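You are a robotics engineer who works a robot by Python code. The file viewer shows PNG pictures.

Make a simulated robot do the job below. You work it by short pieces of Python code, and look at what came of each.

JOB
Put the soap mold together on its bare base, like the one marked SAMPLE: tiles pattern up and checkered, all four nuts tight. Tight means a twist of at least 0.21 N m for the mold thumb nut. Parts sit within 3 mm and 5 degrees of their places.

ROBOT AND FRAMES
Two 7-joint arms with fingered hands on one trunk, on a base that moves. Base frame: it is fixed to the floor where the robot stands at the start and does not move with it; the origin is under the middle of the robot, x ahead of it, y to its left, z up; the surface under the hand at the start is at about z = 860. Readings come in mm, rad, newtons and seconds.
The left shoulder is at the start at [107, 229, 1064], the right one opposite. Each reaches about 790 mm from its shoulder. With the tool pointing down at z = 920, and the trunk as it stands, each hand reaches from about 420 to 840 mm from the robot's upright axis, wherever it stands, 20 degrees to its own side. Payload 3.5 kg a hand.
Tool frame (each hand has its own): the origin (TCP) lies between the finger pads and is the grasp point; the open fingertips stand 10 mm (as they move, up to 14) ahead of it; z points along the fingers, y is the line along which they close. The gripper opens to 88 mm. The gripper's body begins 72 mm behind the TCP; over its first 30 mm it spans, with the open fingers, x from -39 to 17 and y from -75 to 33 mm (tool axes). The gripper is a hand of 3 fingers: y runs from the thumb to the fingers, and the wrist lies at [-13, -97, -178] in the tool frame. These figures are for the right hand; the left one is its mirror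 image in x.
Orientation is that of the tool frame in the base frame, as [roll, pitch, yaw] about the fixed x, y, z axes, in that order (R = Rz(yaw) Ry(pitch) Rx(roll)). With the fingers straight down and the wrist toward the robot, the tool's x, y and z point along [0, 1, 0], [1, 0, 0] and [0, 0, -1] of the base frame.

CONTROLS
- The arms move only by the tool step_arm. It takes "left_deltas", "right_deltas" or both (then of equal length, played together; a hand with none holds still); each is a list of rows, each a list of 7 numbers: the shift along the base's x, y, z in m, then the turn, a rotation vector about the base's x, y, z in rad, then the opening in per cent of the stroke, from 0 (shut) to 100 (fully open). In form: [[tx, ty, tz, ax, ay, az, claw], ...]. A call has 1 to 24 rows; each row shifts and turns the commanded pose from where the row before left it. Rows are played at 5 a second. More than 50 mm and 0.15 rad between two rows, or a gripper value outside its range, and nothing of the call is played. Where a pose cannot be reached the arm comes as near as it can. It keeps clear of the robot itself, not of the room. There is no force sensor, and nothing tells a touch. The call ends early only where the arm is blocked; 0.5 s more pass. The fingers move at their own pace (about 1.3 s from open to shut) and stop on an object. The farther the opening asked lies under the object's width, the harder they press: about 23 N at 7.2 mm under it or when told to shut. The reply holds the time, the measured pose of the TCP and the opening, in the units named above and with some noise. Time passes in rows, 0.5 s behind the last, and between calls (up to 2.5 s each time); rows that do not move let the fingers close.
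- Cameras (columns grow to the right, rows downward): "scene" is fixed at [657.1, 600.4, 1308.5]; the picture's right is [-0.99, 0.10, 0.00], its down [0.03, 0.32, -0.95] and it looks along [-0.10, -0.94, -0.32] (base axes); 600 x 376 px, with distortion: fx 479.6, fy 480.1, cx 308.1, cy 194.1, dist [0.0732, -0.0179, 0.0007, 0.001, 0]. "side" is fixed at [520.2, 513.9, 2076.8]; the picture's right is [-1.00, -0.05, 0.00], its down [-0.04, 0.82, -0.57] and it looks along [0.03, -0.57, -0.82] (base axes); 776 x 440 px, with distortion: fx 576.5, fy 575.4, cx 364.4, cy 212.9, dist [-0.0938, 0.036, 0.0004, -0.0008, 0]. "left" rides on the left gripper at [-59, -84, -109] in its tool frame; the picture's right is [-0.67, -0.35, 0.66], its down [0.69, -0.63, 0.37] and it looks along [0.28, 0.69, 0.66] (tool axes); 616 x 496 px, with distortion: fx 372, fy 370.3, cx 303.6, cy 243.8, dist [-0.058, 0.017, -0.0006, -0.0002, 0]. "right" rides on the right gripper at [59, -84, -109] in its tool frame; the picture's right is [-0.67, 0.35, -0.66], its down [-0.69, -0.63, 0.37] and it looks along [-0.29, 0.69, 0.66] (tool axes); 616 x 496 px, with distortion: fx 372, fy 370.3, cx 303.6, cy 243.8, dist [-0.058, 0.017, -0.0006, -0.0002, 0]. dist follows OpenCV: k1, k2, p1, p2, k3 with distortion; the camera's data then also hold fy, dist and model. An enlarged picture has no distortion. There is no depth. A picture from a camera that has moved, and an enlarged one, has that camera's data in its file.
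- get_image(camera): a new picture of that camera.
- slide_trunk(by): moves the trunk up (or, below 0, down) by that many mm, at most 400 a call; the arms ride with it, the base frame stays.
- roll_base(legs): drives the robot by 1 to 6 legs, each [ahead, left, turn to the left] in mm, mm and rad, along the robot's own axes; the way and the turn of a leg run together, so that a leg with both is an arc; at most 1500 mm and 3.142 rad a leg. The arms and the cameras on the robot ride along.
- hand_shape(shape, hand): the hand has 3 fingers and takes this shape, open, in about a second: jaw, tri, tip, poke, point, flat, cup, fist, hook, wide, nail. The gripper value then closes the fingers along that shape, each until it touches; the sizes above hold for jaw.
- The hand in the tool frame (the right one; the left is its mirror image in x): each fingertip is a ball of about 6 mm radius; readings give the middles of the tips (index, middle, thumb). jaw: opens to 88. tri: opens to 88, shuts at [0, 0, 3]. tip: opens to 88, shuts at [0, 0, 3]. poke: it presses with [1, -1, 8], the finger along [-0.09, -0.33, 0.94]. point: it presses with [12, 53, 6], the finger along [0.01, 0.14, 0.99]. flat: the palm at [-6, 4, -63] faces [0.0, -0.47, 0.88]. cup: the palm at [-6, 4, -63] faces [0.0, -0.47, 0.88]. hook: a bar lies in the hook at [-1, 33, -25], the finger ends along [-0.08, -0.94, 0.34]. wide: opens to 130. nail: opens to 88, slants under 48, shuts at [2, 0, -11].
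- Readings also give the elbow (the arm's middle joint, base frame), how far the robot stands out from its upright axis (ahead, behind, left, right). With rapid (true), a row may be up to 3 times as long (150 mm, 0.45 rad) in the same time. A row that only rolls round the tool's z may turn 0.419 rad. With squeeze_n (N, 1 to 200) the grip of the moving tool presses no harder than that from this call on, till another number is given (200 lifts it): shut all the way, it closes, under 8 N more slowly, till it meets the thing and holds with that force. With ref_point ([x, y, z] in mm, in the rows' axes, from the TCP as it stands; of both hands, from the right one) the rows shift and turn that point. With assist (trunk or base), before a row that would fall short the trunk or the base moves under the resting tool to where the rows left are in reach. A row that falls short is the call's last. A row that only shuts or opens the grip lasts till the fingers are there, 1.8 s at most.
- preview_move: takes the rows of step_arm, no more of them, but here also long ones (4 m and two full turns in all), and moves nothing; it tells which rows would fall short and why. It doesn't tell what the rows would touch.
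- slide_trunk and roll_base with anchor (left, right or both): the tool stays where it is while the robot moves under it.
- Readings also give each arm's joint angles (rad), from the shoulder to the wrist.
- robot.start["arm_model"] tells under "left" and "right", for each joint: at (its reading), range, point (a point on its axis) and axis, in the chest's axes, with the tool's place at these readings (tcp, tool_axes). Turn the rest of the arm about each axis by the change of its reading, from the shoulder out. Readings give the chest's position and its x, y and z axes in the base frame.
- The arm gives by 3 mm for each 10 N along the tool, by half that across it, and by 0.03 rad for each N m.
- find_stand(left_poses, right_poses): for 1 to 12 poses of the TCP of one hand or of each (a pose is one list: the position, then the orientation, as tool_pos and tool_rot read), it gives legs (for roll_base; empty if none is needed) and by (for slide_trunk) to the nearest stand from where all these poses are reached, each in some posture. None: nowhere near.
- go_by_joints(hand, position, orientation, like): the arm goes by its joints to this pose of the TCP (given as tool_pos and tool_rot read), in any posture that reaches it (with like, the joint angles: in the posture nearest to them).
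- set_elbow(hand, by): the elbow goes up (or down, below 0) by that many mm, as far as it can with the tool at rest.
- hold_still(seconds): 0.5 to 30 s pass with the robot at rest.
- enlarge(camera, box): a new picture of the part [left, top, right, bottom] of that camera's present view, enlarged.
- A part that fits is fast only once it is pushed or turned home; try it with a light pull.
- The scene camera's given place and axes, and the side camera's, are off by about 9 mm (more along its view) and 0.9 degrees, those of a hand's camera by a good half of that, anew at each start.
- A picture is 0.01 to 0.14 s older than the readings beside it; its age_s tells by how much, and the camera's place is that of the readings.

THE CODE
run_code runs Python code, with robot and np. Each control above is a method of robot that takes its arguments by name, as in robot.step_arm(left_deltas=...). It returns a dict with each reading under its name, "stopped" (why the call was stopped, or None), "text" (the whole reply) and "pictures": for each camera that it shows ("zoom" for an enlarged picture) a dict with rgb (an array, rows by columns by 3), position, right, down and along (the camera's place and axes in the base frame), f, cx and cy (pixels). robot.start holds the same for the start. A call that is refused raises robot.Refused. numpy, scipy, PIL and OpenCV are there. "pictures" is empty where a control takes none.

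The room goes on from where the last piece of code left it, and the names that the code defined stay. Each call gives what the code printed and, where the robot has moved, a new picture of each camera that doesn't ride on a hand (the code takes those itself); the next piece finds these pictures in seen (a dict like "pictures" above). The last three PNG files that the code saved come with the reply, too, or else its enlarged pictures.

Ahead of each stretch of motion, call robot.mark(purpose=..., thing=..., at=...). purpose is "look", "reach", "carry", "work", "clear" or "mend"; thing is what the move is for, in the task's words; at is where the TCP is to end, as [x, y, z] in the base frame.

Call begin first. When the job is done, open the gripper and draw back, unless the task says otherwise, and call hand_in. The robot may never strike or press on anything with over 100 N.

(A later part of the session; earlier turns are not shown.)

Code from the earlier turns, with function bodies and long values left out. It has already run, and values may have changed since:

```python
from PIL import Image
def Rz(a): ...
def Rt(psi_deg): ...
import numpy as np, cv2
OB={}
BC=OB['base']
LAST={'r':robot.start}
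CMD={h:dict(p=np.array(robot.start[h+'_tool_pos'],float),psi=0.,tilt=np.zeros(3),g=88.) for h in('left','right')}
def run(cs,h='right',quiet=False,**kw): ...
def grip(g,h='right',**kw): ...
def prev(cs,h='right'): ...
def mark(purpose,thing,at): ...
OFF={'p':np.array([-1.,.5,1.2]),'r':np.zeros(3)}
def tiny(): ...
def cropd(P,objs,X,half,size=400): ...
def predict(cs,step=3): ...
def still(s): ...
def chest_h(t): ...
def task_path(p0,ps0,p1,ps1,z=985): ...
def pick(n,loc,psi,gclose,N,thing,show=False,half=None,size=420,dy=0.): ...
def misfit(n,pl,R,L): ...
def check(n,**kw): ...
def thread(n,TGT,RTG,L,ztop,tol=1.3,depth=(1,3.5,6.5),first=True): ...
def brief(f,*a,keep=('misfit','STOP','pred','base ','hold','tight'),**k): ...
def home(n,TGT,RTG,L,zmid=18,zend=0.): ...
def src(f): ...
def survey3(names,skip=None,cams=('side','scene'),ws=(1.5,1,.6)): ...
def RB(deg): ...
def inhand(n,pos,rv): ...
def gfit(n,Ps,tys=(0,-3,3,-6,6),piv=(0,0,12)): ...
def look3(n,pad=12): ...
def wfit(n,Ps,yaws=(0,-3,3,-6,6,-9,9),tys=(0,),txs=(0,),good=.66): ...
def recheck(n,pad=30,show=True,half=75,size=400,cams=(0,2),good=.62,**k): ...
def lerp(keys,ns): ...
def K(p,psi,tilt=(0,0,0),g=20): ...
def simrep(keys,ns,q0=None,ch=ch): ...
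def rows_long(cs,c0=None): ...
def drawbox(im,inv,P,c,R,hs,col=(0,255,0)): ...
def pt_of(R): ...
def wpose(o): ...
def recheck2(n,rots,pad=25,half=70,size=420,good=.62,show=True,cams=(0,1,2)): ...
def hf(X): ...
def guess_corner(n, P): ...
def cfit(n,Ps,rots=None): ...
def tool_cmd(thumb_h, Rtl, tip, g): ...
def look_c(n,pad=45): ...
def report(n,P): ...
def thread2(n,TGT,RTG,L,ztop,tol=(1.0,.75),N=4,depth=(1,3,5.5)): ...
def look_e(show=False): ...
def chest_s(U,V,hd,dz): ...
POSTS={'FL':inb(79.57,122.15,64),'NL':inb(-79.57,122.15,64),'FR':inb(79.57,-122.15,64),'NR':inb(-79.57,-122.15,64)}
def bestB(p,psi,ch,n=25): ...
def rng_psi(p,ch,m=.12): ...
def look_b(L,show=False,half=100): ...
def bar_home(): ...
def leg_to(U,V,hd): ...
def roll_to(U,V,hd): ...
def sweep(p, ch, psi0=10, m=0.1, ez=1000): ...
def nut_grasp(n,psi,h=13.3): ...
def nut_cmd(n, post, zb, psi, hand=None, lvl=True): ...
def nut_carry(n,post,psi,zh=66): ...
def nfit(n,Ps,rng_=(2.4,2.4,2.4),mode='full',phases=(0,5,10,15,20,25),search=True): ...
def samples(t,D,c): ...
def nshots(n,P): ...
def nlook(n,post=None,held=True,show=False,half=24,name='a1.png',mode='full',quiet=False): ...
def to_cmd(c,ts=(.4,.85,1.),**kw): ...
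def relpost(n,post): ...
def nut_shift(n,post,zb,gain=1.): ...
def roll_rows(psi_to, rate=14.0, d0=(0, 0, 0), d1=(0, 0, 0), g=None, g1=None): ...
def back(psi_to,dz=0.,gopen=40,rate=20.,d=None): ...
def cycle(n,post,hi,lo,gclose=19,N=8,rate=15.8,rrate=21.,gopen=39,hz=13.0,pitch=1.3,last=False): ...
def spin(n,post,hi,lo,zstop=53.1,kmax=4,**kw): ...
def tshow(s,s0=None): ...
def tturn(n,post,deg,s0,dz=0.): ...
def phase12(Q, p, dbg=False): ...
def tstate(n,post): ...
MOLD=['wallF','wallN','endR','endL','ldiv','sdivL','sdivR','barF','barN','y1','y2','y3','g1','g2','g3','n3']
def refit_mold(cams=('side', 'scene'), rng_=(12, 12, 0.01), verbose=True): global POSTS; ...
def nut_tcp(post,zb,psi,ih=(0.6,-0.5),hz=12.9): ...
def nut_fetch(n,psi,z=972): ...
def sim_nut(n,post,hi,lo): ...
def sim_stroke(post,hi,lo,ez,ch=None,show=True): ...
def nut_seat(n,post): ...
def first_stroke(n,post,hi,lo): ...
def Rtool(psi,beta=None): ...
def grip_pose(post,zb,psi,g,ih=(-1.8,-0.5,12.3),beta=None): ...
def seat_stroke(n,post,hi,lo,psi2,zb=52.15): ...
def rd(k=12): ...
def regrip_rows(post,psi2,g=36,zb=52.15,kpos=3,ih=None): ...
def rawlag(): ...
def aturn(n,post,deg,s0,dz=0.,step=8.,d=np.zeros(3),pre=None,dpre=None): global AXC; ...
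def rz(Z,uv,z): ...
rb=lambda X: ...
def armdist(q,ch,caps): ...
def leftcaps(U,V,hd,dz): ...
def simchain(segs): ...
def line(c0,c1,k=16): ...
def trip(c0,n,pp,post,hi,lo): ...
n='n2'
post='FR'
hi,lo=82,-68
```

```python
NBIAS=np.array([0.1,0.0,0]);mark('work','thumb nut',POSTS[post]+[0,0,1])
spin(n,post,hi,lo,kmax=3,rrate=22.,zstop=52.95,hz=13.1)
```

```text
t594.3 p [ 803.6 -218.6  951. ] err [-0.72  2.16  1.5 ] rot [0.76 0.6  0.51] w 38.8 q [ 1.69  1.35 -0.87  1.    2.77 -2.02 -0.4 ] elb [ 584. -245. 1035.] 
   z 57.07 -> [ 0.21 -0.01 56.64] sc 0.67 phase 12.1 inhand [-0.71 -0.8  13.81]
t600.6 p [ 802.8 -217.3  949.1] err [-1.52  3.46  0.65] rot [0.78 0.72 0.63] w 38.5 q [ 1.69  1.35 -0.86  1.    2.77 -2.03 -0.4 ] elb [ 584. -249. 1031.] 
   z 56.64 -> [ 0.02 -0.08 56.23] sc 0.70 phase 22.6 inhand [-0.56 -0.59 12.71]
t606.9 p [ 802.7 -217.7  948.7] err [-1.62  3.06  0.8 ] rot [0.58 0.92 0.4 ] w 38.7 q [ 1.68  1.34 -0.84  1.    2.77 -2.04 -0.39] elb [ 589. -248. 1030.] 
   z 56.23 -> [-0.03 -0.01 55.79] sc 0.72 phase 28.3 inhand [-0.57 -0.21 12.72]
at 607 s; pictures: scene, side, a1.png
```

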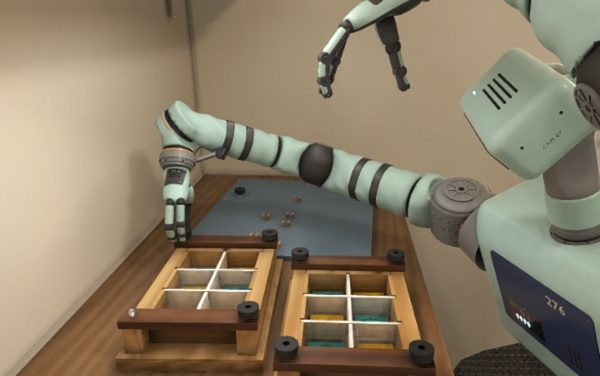

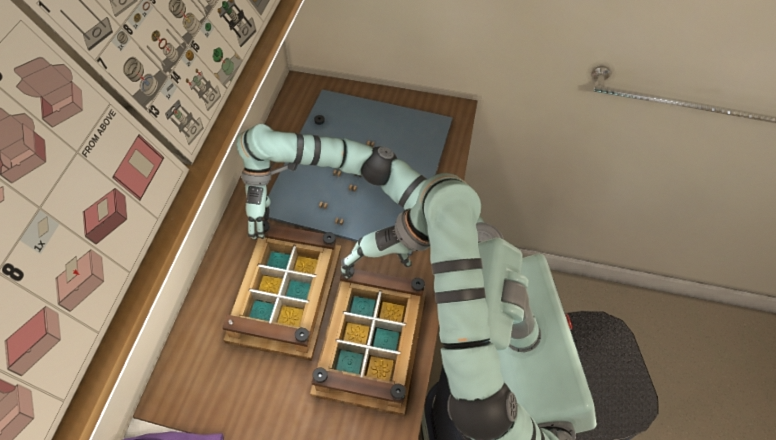

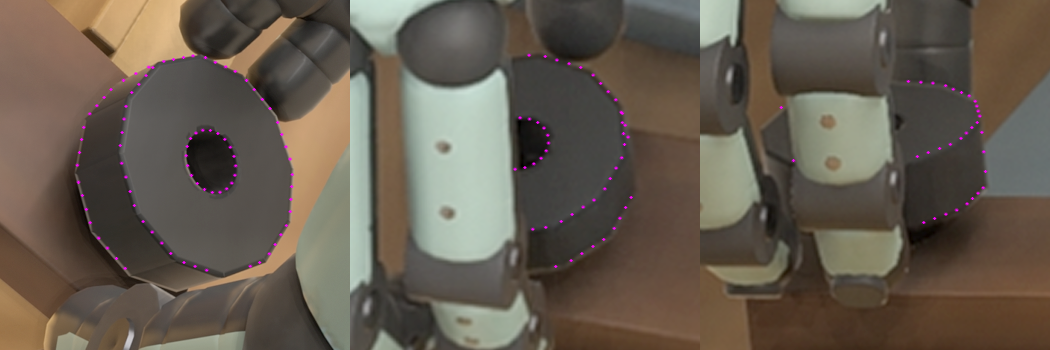

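```python
spin(n,post,hi,lo,kmax=7,rrate=22.,zstop=52.9,hz=13.1)
```

```text
t613.3 p [ 803.2 -218.6  948.2] err [-1.12  2.16  0.84] rot [0.68 0.85 0.57] w 38.0 q [ 1.66  1.33 -0.82  1.    2.75 -2.04 -0.38] elb [ 585. -248. 1030.] 
   z 55.79 -> [ 0.08  0.07 55.4 ] sc 0.72 phase 2.5 inhand [-1.05 -0.9  12.47]
t619.5 p [ 802.3 -217.6  946.4] err [-2.42  3.16 -0.85] rot [0.75 0.89 0.57] w 38.3 q [ 1.67  1.33 -0.81  1.    2.76 -2.06 -0.38] elb [ 587. -246. 1030.] 
   z 55.40 -> [ 0.1   0.07 54.76] sc 0.68 phase 5.9 inhand [-0.4  -0.77 12.64]
t626.1 p [ 803.  -219.4  947.3] err [-1.72  1.36  0.59] rot [0.6  1.09 0.51] w 38.0 q [ 1.68  1.34 -0.86  1.    2.77 -2.03 -0.39] elb [ 583. -249. 1031.] 
   z 54.76 -> [ 0.1   0.02 54.31] sc 0.66 phase 12.8 inhand [-0.98  0.33 12.5 ]
t632.4 p [ 802.9 -219.1  947.1] err [-2.23  1.04  0.52] rot [0.59 1.03 0.63] w 38.8 q [ 1.69  1.34 -0.85  1.    2.77 -2.04 -0.39] elb [ 586. -243. 1033.] 
   z 54.31 -> [ 0.15 -0.08 53.65] sc 0.67 phase 14.8 inhand [-0.22 -1.01 13.7 ]
t638.7 p [ 803.6 -219.1  944.7] err [-1.53  1.04 -0.92] rot [0.65 1.08 0.69] w 38.8 q [ 1.66  1.33 -0.81  0.99  2.75 -2.06 -0.38] elb [ 588. -246. 1029.] 
   z 53.65 -> [ 0.05  0.04 53.25] sc 0.67 phase 19.2 inhand [-0.13 -0.79 13.  ]
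t645.0 p [ 803.  -217.9  945.2] err [-2.13  2.24  0.12] rot [0.51 1.27 0.63] w 38.9 q [ 1.66  1.32 -0.79  0.99  2.75 -2.07 -0.36] elb [ 591. -242. 1025.] 
   z 53.25 -> [ 0.02 -0.03 52.71] sc 0.70 phase 0.2 inhand [-0.42 -1.54 13.01]
at 645 s; pictures: scene, side, a1.png
```

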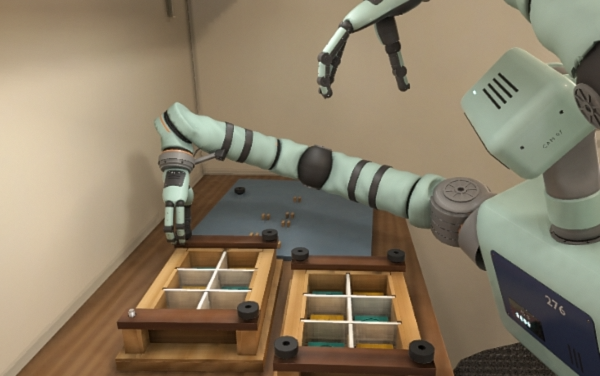

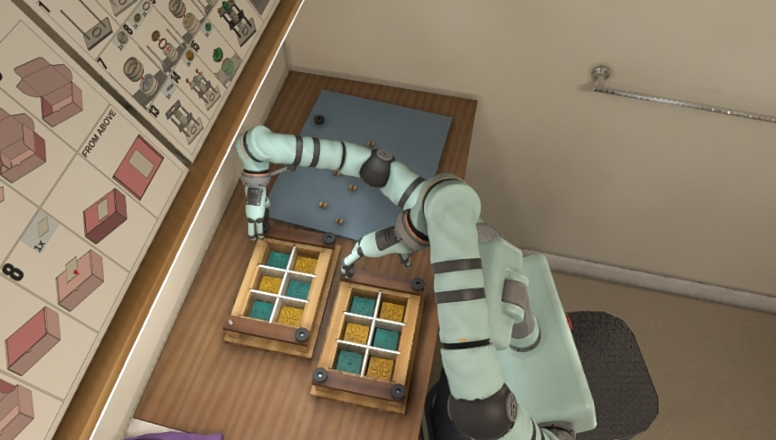

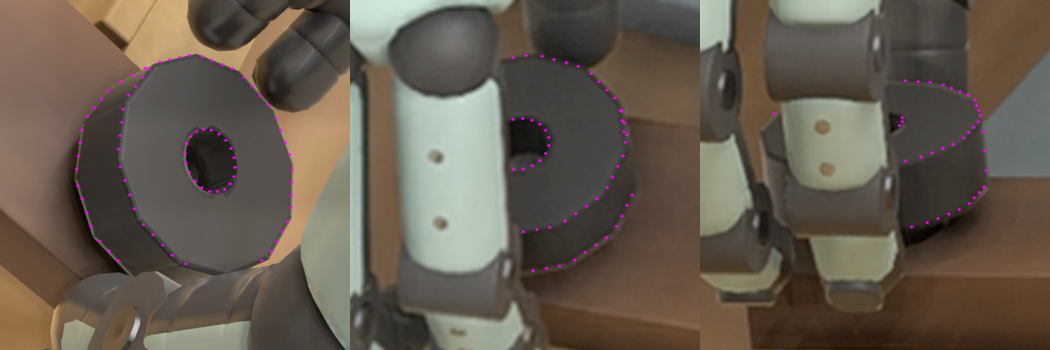

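```python
u0=tstate(n,post);tshow(u0);print(u0['ph'],u0['pc']);RAW0=rawlag()
def half_stroke(n,post,to,u0,close=True,hz=13.1):
    o=OB[n];P=LAST['P'];c0=dict(CMD['right']);ch_=abs(c0['psi']-to)/360*1.3;d=np.zeros(3);cs=[]
    if close:
        want=POSTS[post]+[0,0,o['p'][2]-POSTS[post][2]+hz]+BC['R']@NBIAS-Rt(c0['psi'])@[-.3,-.6,0]
        d=want-P['tp'];d=np.where(np.abs(d)>.5,d*.7,0.);cs=[dict(c0,g=19)];CMD['right']=cs[-1]
    cs+=roll_rows(to,15.8,d0=(d[0],d[1],-ch_/2),d1=(0,0,-ch_/2));CMD['right']=c0
    r=run(cs,squeeze_n=8,quiet=True);u=tstate(n,post);tshow(u);hand=u0['cmd']-u['cmd']
    print('   hand %.1f nut deficit (mod 30) %.1f raw'%(hand,(u['ph']-u0['ph']+hand+5)%30-5),rawlag(),u['tips'].tolist())
    Image.fromarray(np.hstack([cropd(Q,[OB[n]],OB[n]['p']+[0,0,7],30,450) for Q in u['Ps']])).save('a1.png');return u
u1=half_stroke(n,post,7,u0)
```

```text
cmd 82 lag 0.78 z 52.71 xy [ 0.  -0.1] sc 0.70 w 38.9 tipx [ 5.  -9.3 -0.4] ih [-0.4 -1.6 13. ]
0.5 0.5471041407667244
cmd 7 lag 0.73 z 52.26 xy [0.3 0.2] sc 0.61 w 23.4 tipx [  5.3 -10.5  -4.4] ih [-0.4 -0.5 12.7]
   hand 75.0 nut deficit (mod 30) -2.5 raw (array([1.18, 0.08, 0.63]), array([-1.53,  1.56,  0.59])) [[5.3, 16.9, 2.7], [-10.5, 15.3, 3.2], [-4.4, -19.1, 1.8]]
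at 647 s; pictures: scene, side, a1.png
```

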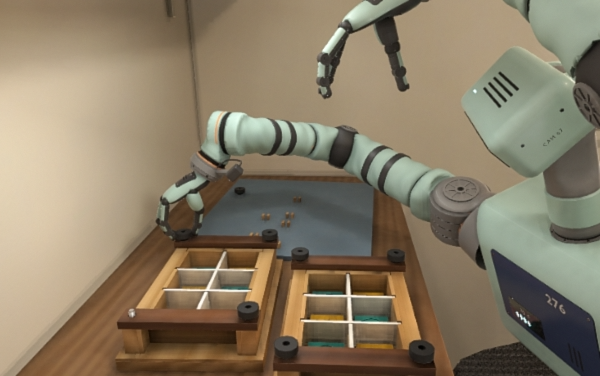

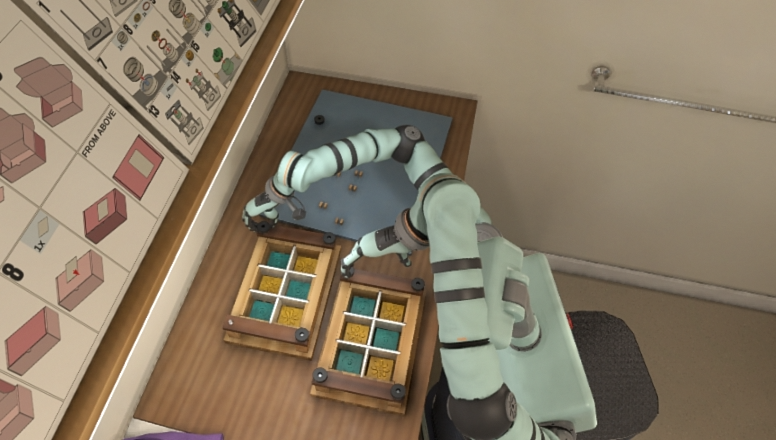

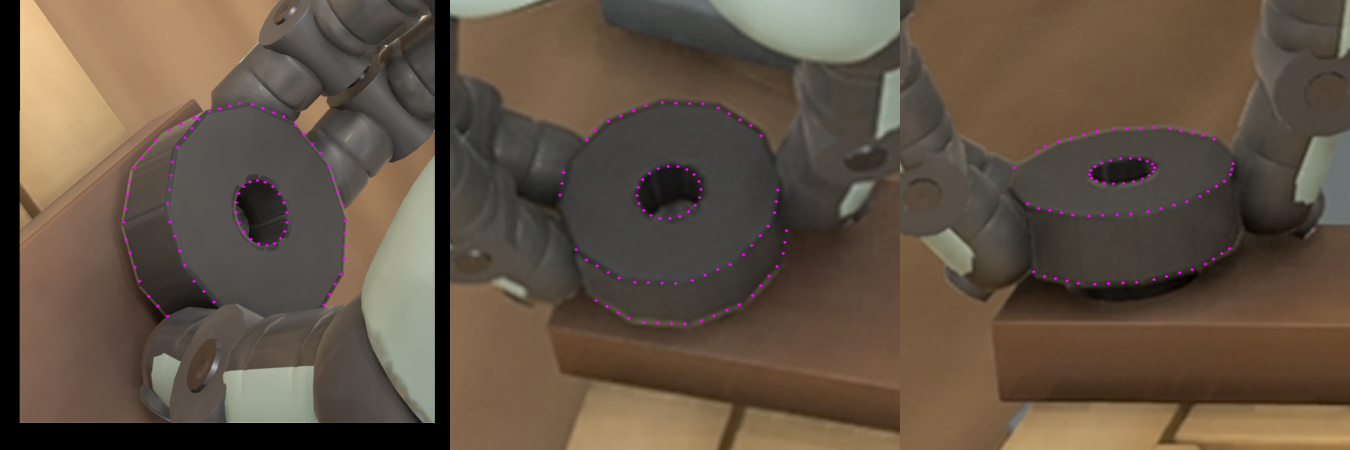

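```python
if 'n2' not in MOLD: MOLD.append('n2')
AXC=OB[n]['p']-u1['off'];AXC[2]=CMD['right']['p'][2];RAW0=rawlag()
mark('work','thumb nut',POSTS[post]+[0,0,0.5])
u2=aturn(n,post,16,u1,pre=10,dz=0.5)
```

```text
cmd -9 lag 0.78 z 52.18 xy [0.1 0.3] sc 0.62 w 18.9 tipx [ 3.9 -9.5 -3.7] ih [-0.  -0.4 12.4] | hand 16.0 nut 15.0
   raw rot [ 1.38 -0.34  0.65] pos err [-1.87  1.39  0.99] give in tool [-0.23 -0.32 -0.4 ] tips [[3.9, 15.9, 2.4], [-9.5, 13.9, 2.8], [-3.7, -18.5, 1.5]] ph 28.0 pc 0.41
at 649 s; pictures: scene, side, a1.png
```

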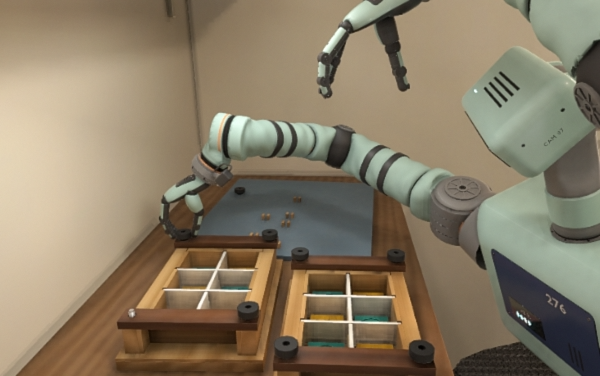

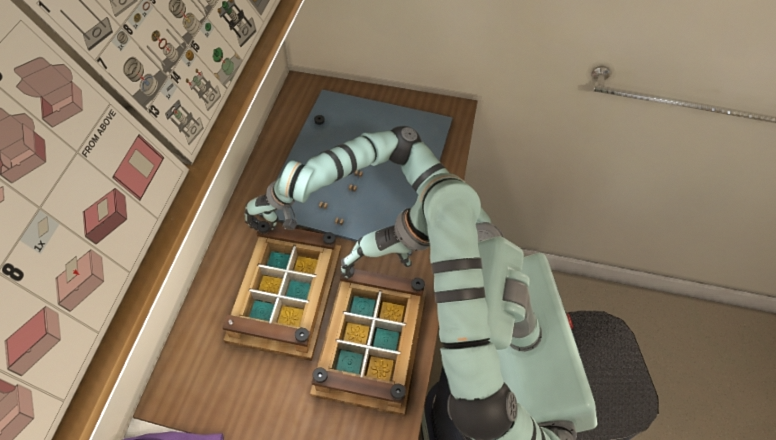

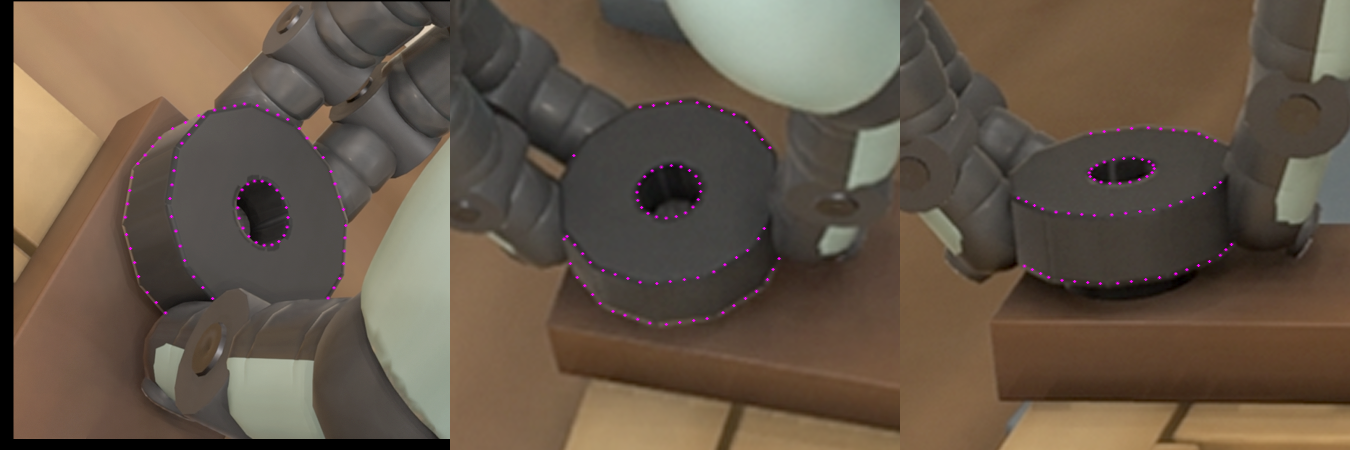

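```python
u3=aturn(n,post,16,u2,d=Rt(u2['cmd'])@[0.5,0,0])
```

```text
cmd -25 lag 0.93 z 52.30 xy [0.1 0.5] sc 0.63 w 18.6 tipx [ 5.  -9.5 -3.6] ih [-0.  -0.6 12.3] | hand 16.0 nut 13.5
   raw rot [ 0.98 -0.85  0.72] pos err [-2.1   1.27  0.99] give in tool [-0.51 -0.39 -0.4 ] tips [[5.0, 15.4, 2.9], [-9.5, 13.9, 2.8], [-3.6, -18.2, 2.4]] ph 14.5 pc 0.52
at 650 s; pictures: scene, side, a1.png
```

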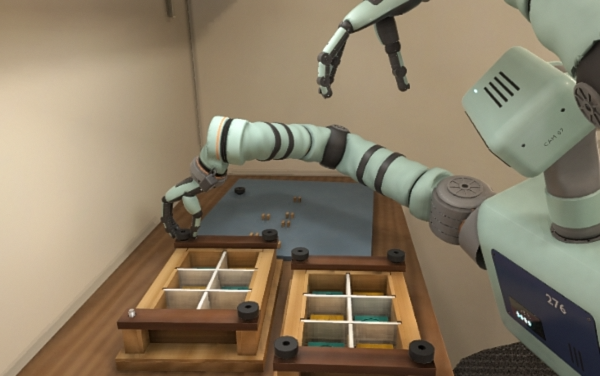

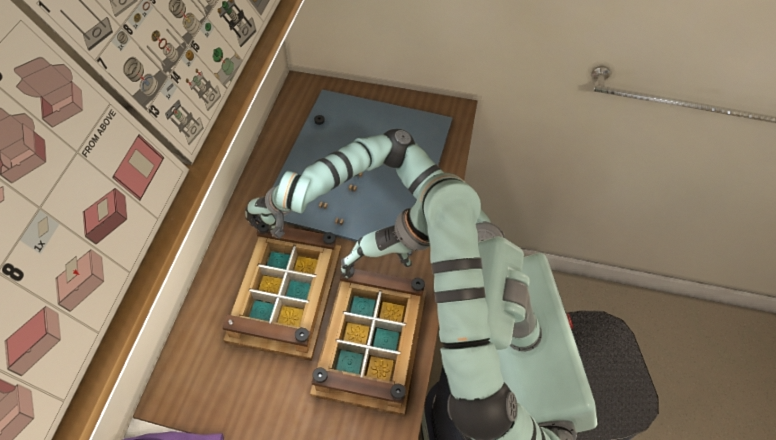

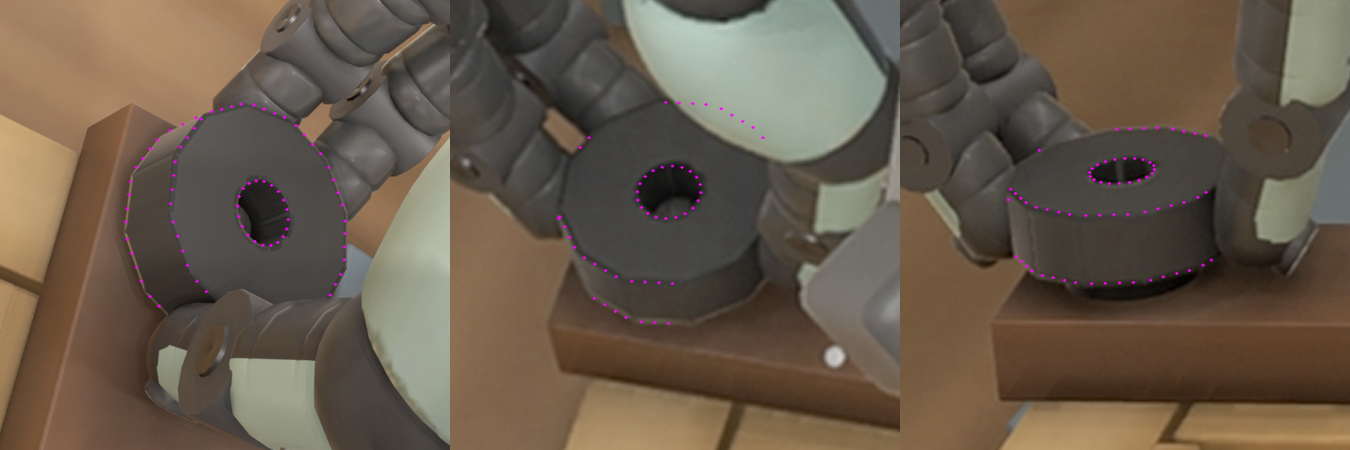

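```python
u4=aturn(n,post,12,u3,d=Rt(u3['cmd'])@[0.4,0,0])
```

```text
cmd -37 lag 0.87 z 53.74 xy [2.8 1.4] sc 0.22 w 15.5 tipx [ 3.8 -9.4 11.7] ih [ 1.5 -1.4  8.6] | hand 12.0 nut 12.0
   raw rot [ 0.73 -1.    0.51] pos err [ 0.99 -0.7  -1.81] give in tool [-0.29  3.37  2.4 ] tips [[3.8, 7.3, 1.0], [-9.4, 10.2, 0.9], [11.7, 7.5, -7.6]] ph 2.5 pc 0.25
at 651 s; pictures: scene, side, a1.png
```

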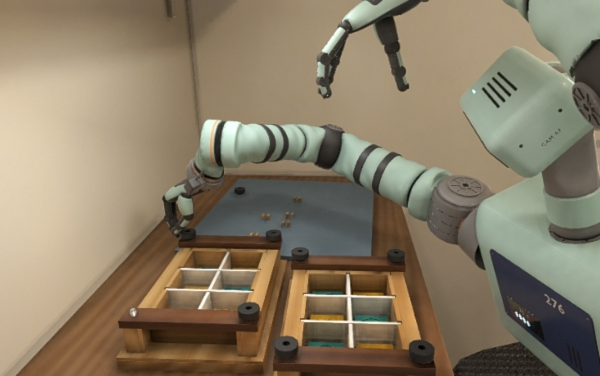

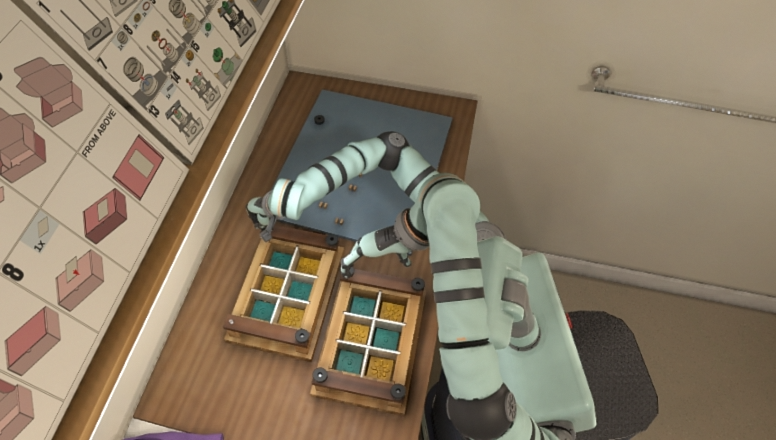

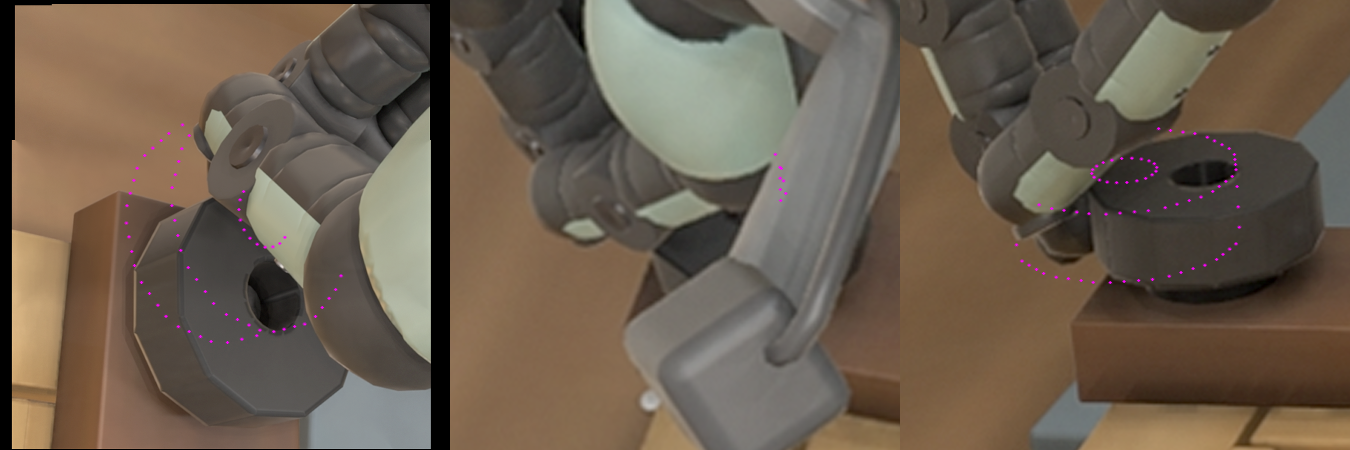

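```python
OB['n2']['p']=POSTS['FR']+[0,0,52.2-64];OB['n2']['R']=Rz(np.radians(5))
c=CMD['right'];y=Rt(c['psi'])[:,1]
mark('mend','thumb nut',c['p']+4*y+[0,0,20])
cs=[dict(c,p=c['p']+4*y+[0,0,3]),dict(c,p=c['p']+4*y+[0,0,12]),dict(c,p=c['p']+3*y+[0,0,19]),dict(c,p=c['p']+3*y+[0,0,19],g=42)]
r=run(cs);print(r['right_fingertips'])
Pb=refit_mold(rng_=(14,14,.01));print(POSTS);tiny()
```

```text
t653.1 p [ 806.7 -219.4  963.2] err [-1.41  2.8  -0.11] rot [ 0.89 -0.97  0.51] w 41.7 q [ 1.89  1.46 -1.14  1.66  1.88 -2.08  2.08] elb [ 566. -267. 1070.] 
[[5.6, 27.1, 3.6], [-9.3, 27.3, 3.6], [0.5, -28.7, 1.6]]
base [737.8  -85.87 880.  ] -9.99 moved [-4.41  1.02  0.  ] -1.63 sc 0.75
{'FL': array([837.36,  20.61, 944.  ]), 'NL': array([680.63,  48.23, 944.  ]), 'FR': array([ 794.96, -219.98,  944.  ]), 'NR': array([ 638.24, -192.36,  944.  ])}
at 653 s; pictures: scene, side
```

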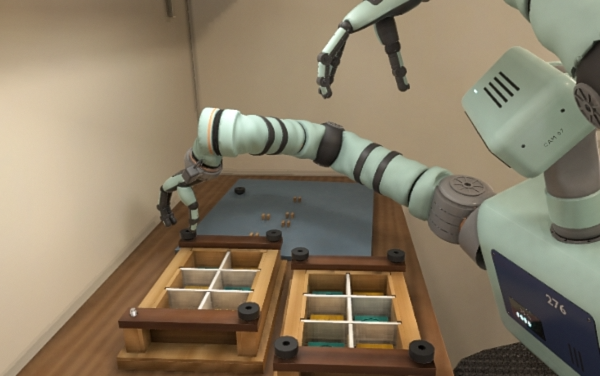

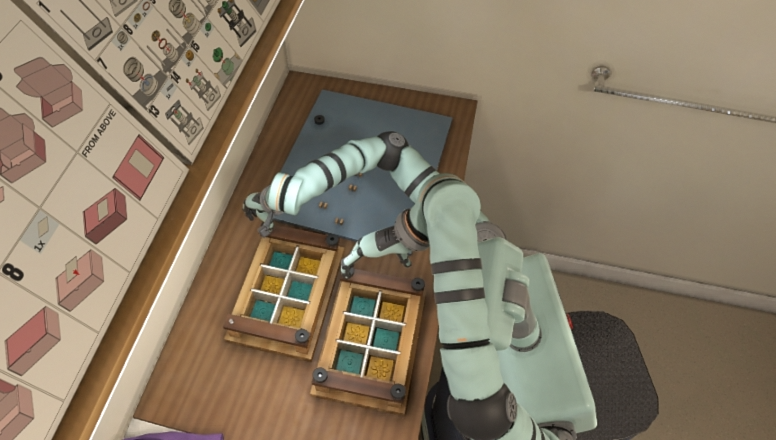

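```python
u5=tstate(n,post);tshow(u5);print(u5['ph'],u5['pc'],OFF,'u3 ph',u3['ph'])
Image.fromarray(np.hstack([cropd(Q,[OB[n]],OB[n]['p']+[0,0,7],30,450) for Q in u5['Ps']])).save('a1.png')
Image.fromarray(robot.enlarge(camera='side',box=[280,225,400,400])['pictures']['zoom']['rgb']).save('a2.png')
```

```text
cmd -37 lag 0.59 z 52.18 xy [-0.1  0.3] sc 0.69 w 41.7 tipx [ 5.6 -9.3  0.5] ih [ -7.5 -10.2  30.2]
9.5 0.6057839900525034 {'p': array([-0.75,  2.26, -0.81]), 'r': array([ 0.78, -0.54,  0.59])} u3 ph 14.5
at 653 s; pictures: a1.png, a2.png
```

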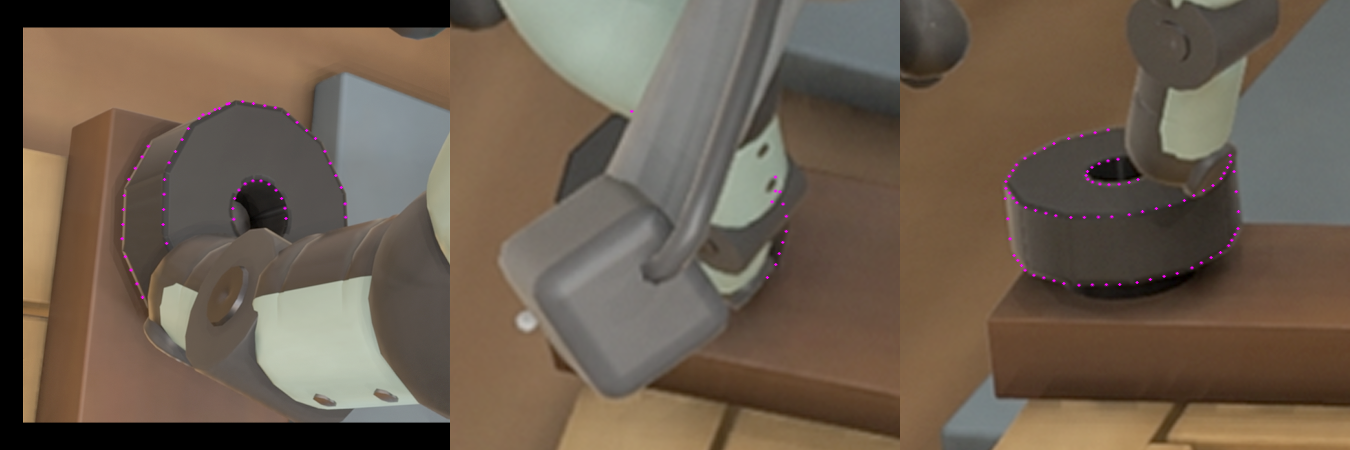

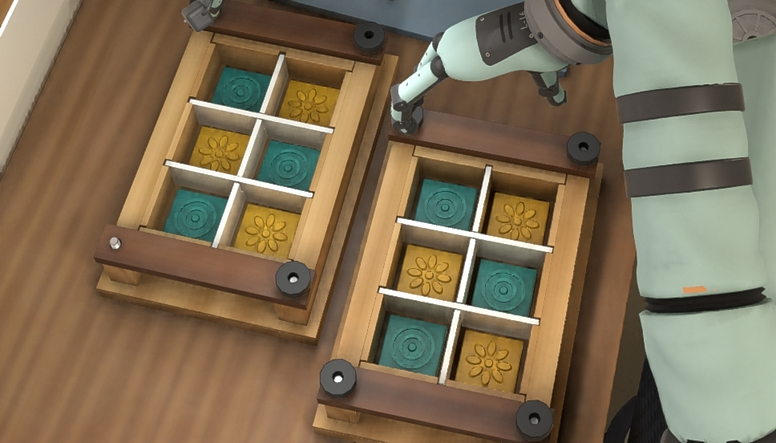

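```python
NBIAS=np.array([0.,0.2,0]);OFF['p']=np.array([-1.2,1.9,0.2]);OFF['r']=np.array([0.8,0.6,0.5])
IH=(-0.7,-0.5,12.3)
c=grip_pose(post,52.2,52.,36,ih=IH);print(c)
c0=CMD['right'];cs=[];k=11
for i in range(1,k+1):
    f=i/k;fp=min(1,i/5);fz=np.clip((i-5)/6,0,1);fz=fz*fz*(3-2*fz)
    p=c0['p']+(c['p']-c0['p'])*[fp,fp,fz];ps=c0['psi']+(c['psi']-c0['psi'])*f
    cs.append(K(p,ps,Rz(np.radians(ps-c['psi']))@c['tilt']*f+c0['tilt']*(1-f),42 if i<k else 36))
predict(cs);assert prev(cs)
mark('mend','thumb nut',c['p']+OFF['p'])
r=run(cs);u6=tstate(n,post);tshow(u6);print(u6['ph'],u6['pc'],OFF);RAW0=rawlag();print(RAW0)
Image.fromarray(np.hstack([cropd(Q,[OB[n]],OB[n]['p']+[0,0,7],30,450) for Q in u6['Ps']])).save('a1.png')
```

```text
{'p': array([ 795.89, -220.94,  944.32]), 'psi': 52.03993904459483, 'tilt': array([ 0.02, -0.04, -0.  ]), 'g': 36}
pred end [ 1.49  1.58 -0.78  1.45  2.39 -1.47 -0.04] elb [ 542. -307. 1037.] minz 1037 minV -315 margin 0.47 j5 err 0.0
11 every row is in reach
t655.8 p [ 794.3 -219.1  944. ] err [-1.59  1.84 -0.32] rot [0.79 0.97 0.44] w 35.9 q [ 1.5   1.57 -0.79  1.43  2.42 -1.48 -0.05] elb [ 541. -308. 1038.] 
cmd 52 lag 0.43 z 52.44 xy [-0.1  0.6] sc 0.60 w 35.9 tipx [ 4.8 -9.2 -0.3] ih [-1.8 -0.4 12.3]
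8.5 0.4557800505631422 {'p': array([-2.43,  2.57,  0.46]), 'r': array([0.52, 0.91, 0.47])}
(array([0.79, 0.97, 0.44]), array([-1.59,  1.84, -0.32]))
at 656 s; pictures: scene, side, a1.png
```

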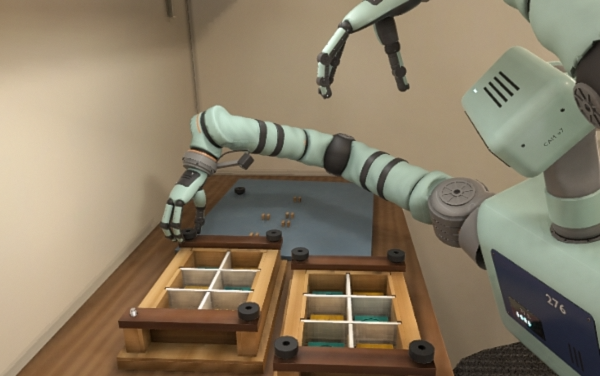

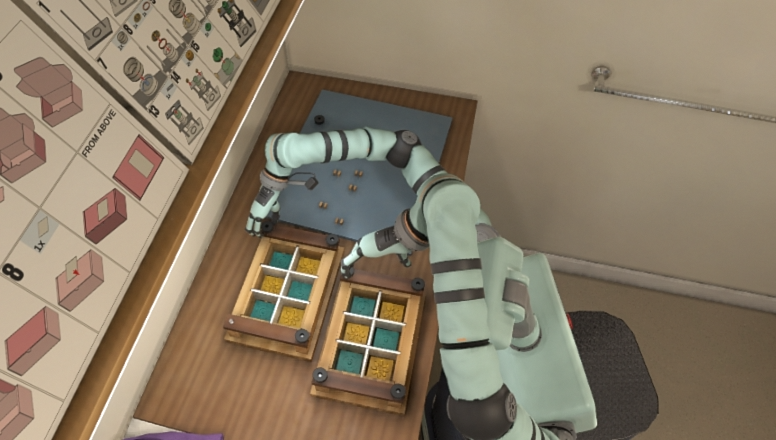

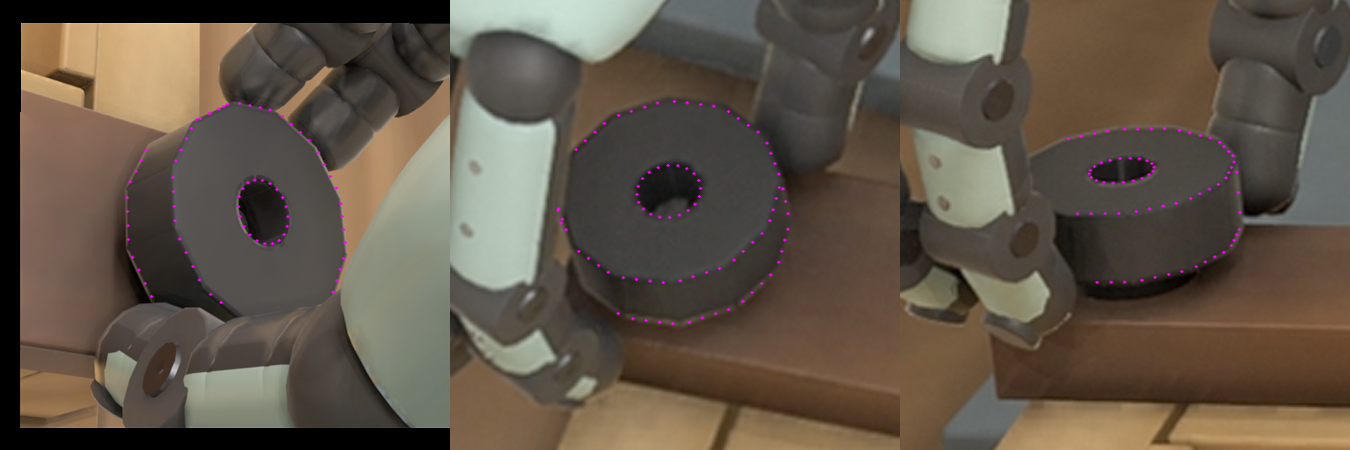

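```python
dp_=Rt(52)@[-1.2,0,0]+[0,0,-0.4]
AXC=OB[n]['p']-u6['off'];AXC[2]=CMD['right']['p'][2]
mark('work','thumb nut',POSTS[post]+[0,0,0.5])
u7=aturn(n,post,24,u6,pre=10,dpre=dp_)
```

```text
cmd 28 lag 0.82 z 52.24 xy [0.  0.5] sc 0.59 w 18.6 tipx [ 7.  -9.2 -6.4] ih [-1.6 -0.  12.6] | hand 24.0 nut 0.0
   raw rot [1.24 0.57 0.77] pos err [-2.21  1.88  0.18] give in tool [ 0.33 -0.53 -0.5 ] tips [[7.0, 12.9, 2.9], [-9.2, 15.4, 1.3], [-6.4, -15.0, 1.6]] ph 8.5 pc 0.38
at 658 s; pictures: scene, side, a1.png
```

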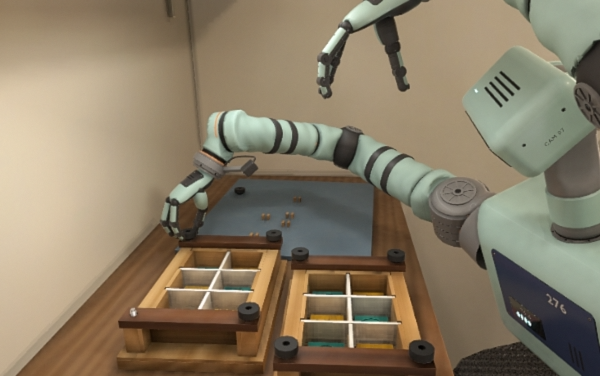

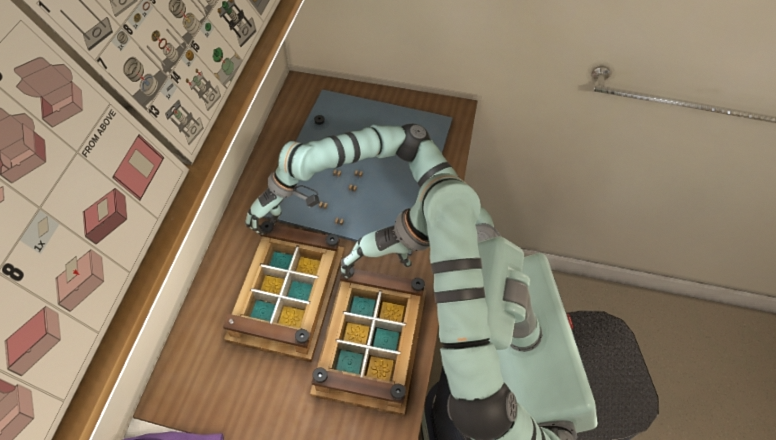

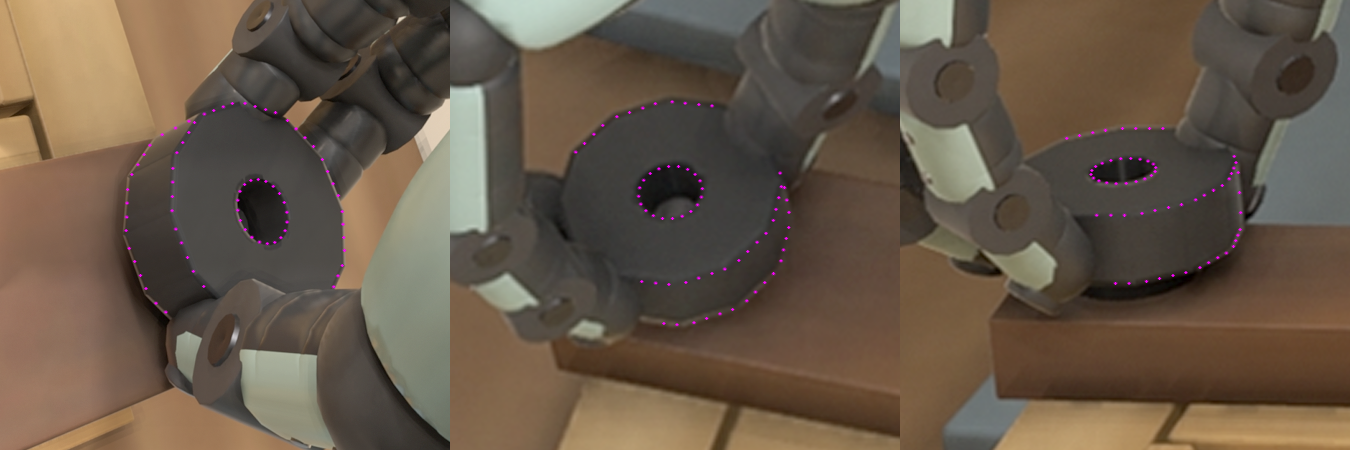

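```python
u8=aturn(n,post,8,u7)
```

```text
cmd 20 lag 0.80 z 52.08 xy [0.1 0.1] sc 0.62 w 17.8 tipx [ 6.  -9.2 -6.7] ih [-1.2 -0.5 12.3] | hand 8.0 nut 0.5
   raw rot [1.43 0.56 0.69] pos err [-2.89  1.53 -0.32] give in tool [ 0.15 -1.32  0.  ] tips [[6.0, 12.0, 2.0], [-9.2, 15.4, 1.3], [-6.7, -15.1, 0.9]] ph 8.0 pc 0.33
at 658 s; pictures: scene, side, a1.png
```

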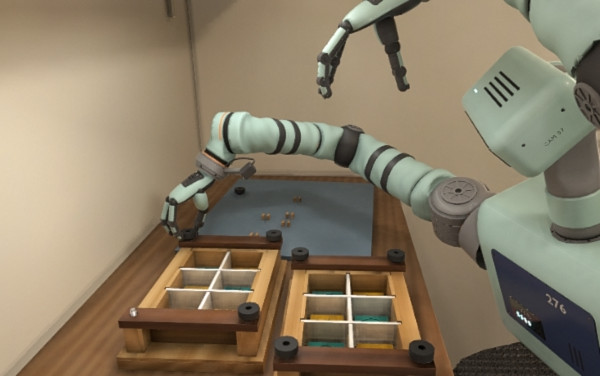

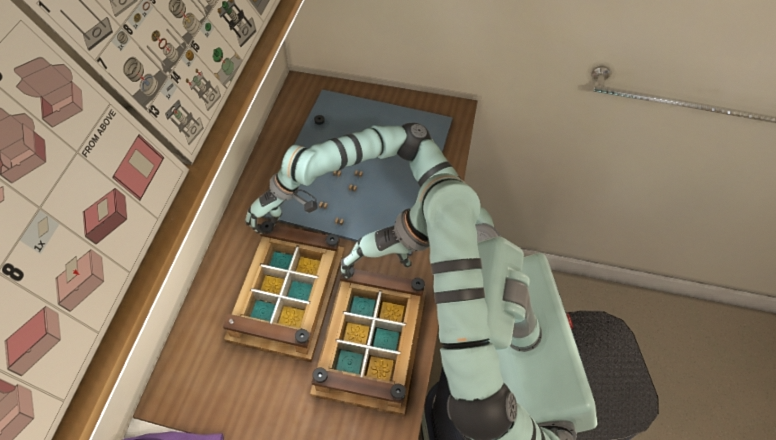

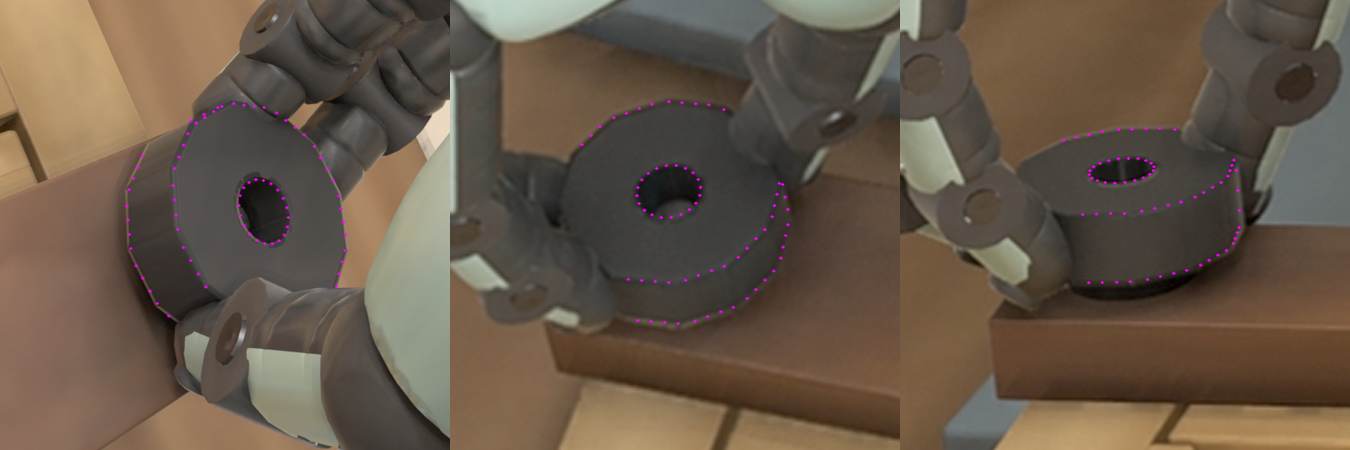

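```python
u9=aturn(n,post,5,u8,d=Rt(u8['cmd'])@[-0.7,0,0])
```

```text
cmd 15 lag 1.28 z 52.11 xy [ 0.1 -0. ] sc 0.64 w 17.7 tipx [ 6.6 -9.3 -5.8] ih [-0.1 -0.6 12.4] | hand 5.0 nut 0.0
   raw rot [1.08 0.57 1.22] pos err [-2.32  2.08 -0.32] give in tool [ 0.42 -0.64  0.  ] tips [[6.6, 13.5, 3.5], [-9.3, 14.2, 2.2], [-5.8, -13.7, 2.0]] ph 8.0 pc 0.40
at 659 s; pictures: scene, side, a1.png
```

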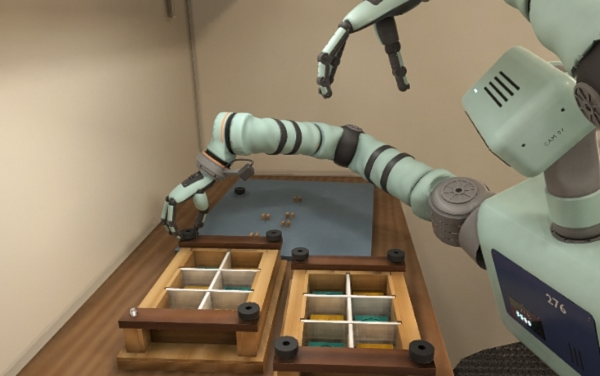

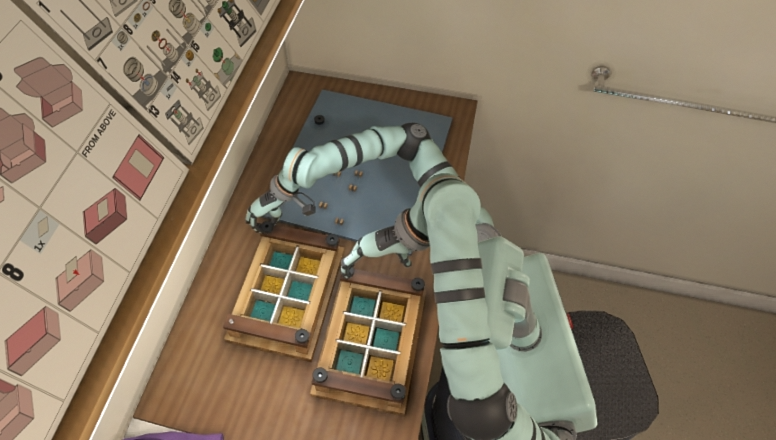

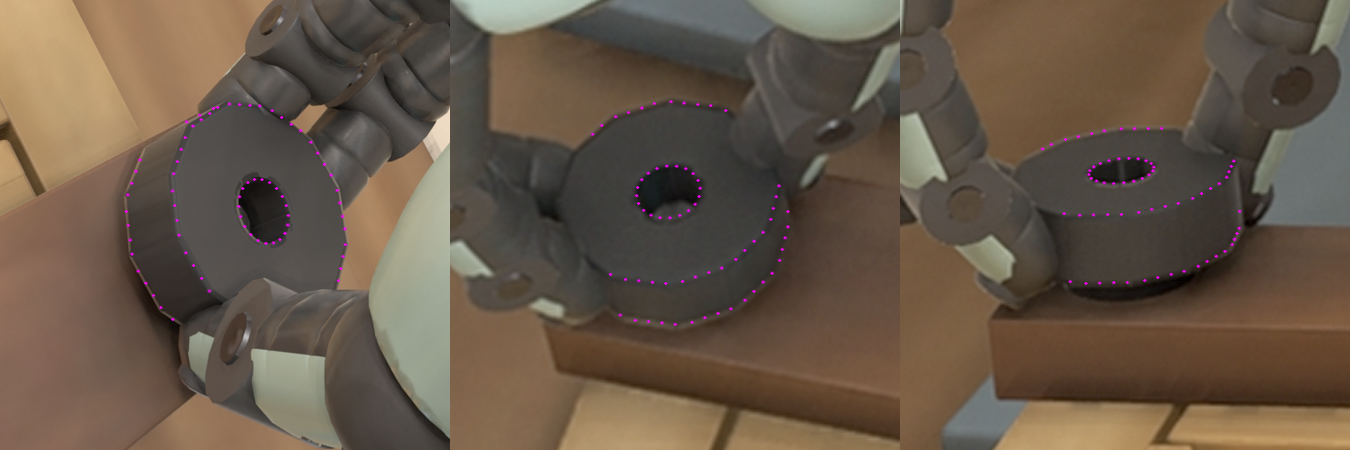

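```python
La=rawlag()
mark('clear','thumb nut',POSTS[post]+[0,0,1])
r=grip(42);u10=tstate(n,post);tshow(u10,u9);Lb=rawlag();print(La,Lb,OFF,u10['ph'])
print('spring-back raw %.2f cam %.2f deg'%(La[0][2]-Lb[0][2],u9['psi']-u10['psi']))
Pb=refit_mold();tiny()
```

```text
t660.5 p [ 795.6 -218.9  944.8] err [-1.72  3.18  0.88] rot [1.16 0.52 0.54] w 42.8 q [ 1.56  1.66 -0.89  1.71  1.93 -1.36  0.81] elb [ 526. -318. 1055.] 
cmd 15 lag 0.70 z 52.15 xy [ 0.1 -0.1] sc 0.64 w 42.8 tipx [ 4.3 -8.2  0.2] ih [-0.7 -1.  12.6] | hand 0.0 nut -0.5
(array([1.08, 0.57, 1.22]), array([-2.32,  2.08, -0.32])) (array([1.16, 0.52, 0.54]), array([-1.72,  3.18,  0.88])) {'p': array([-1.98,  2.76,  0.9 ]), 'r': array([1.03, 0.57, 0.74])} 8.5
spring-back raw 0.69 cam 0.59 deg
base [737.71 -85.91 880.  ] -10.03 moved [-0.09 -0.04  0.  ] -0.04 sc 0.73
at 661 s; pictures: scene, side
```

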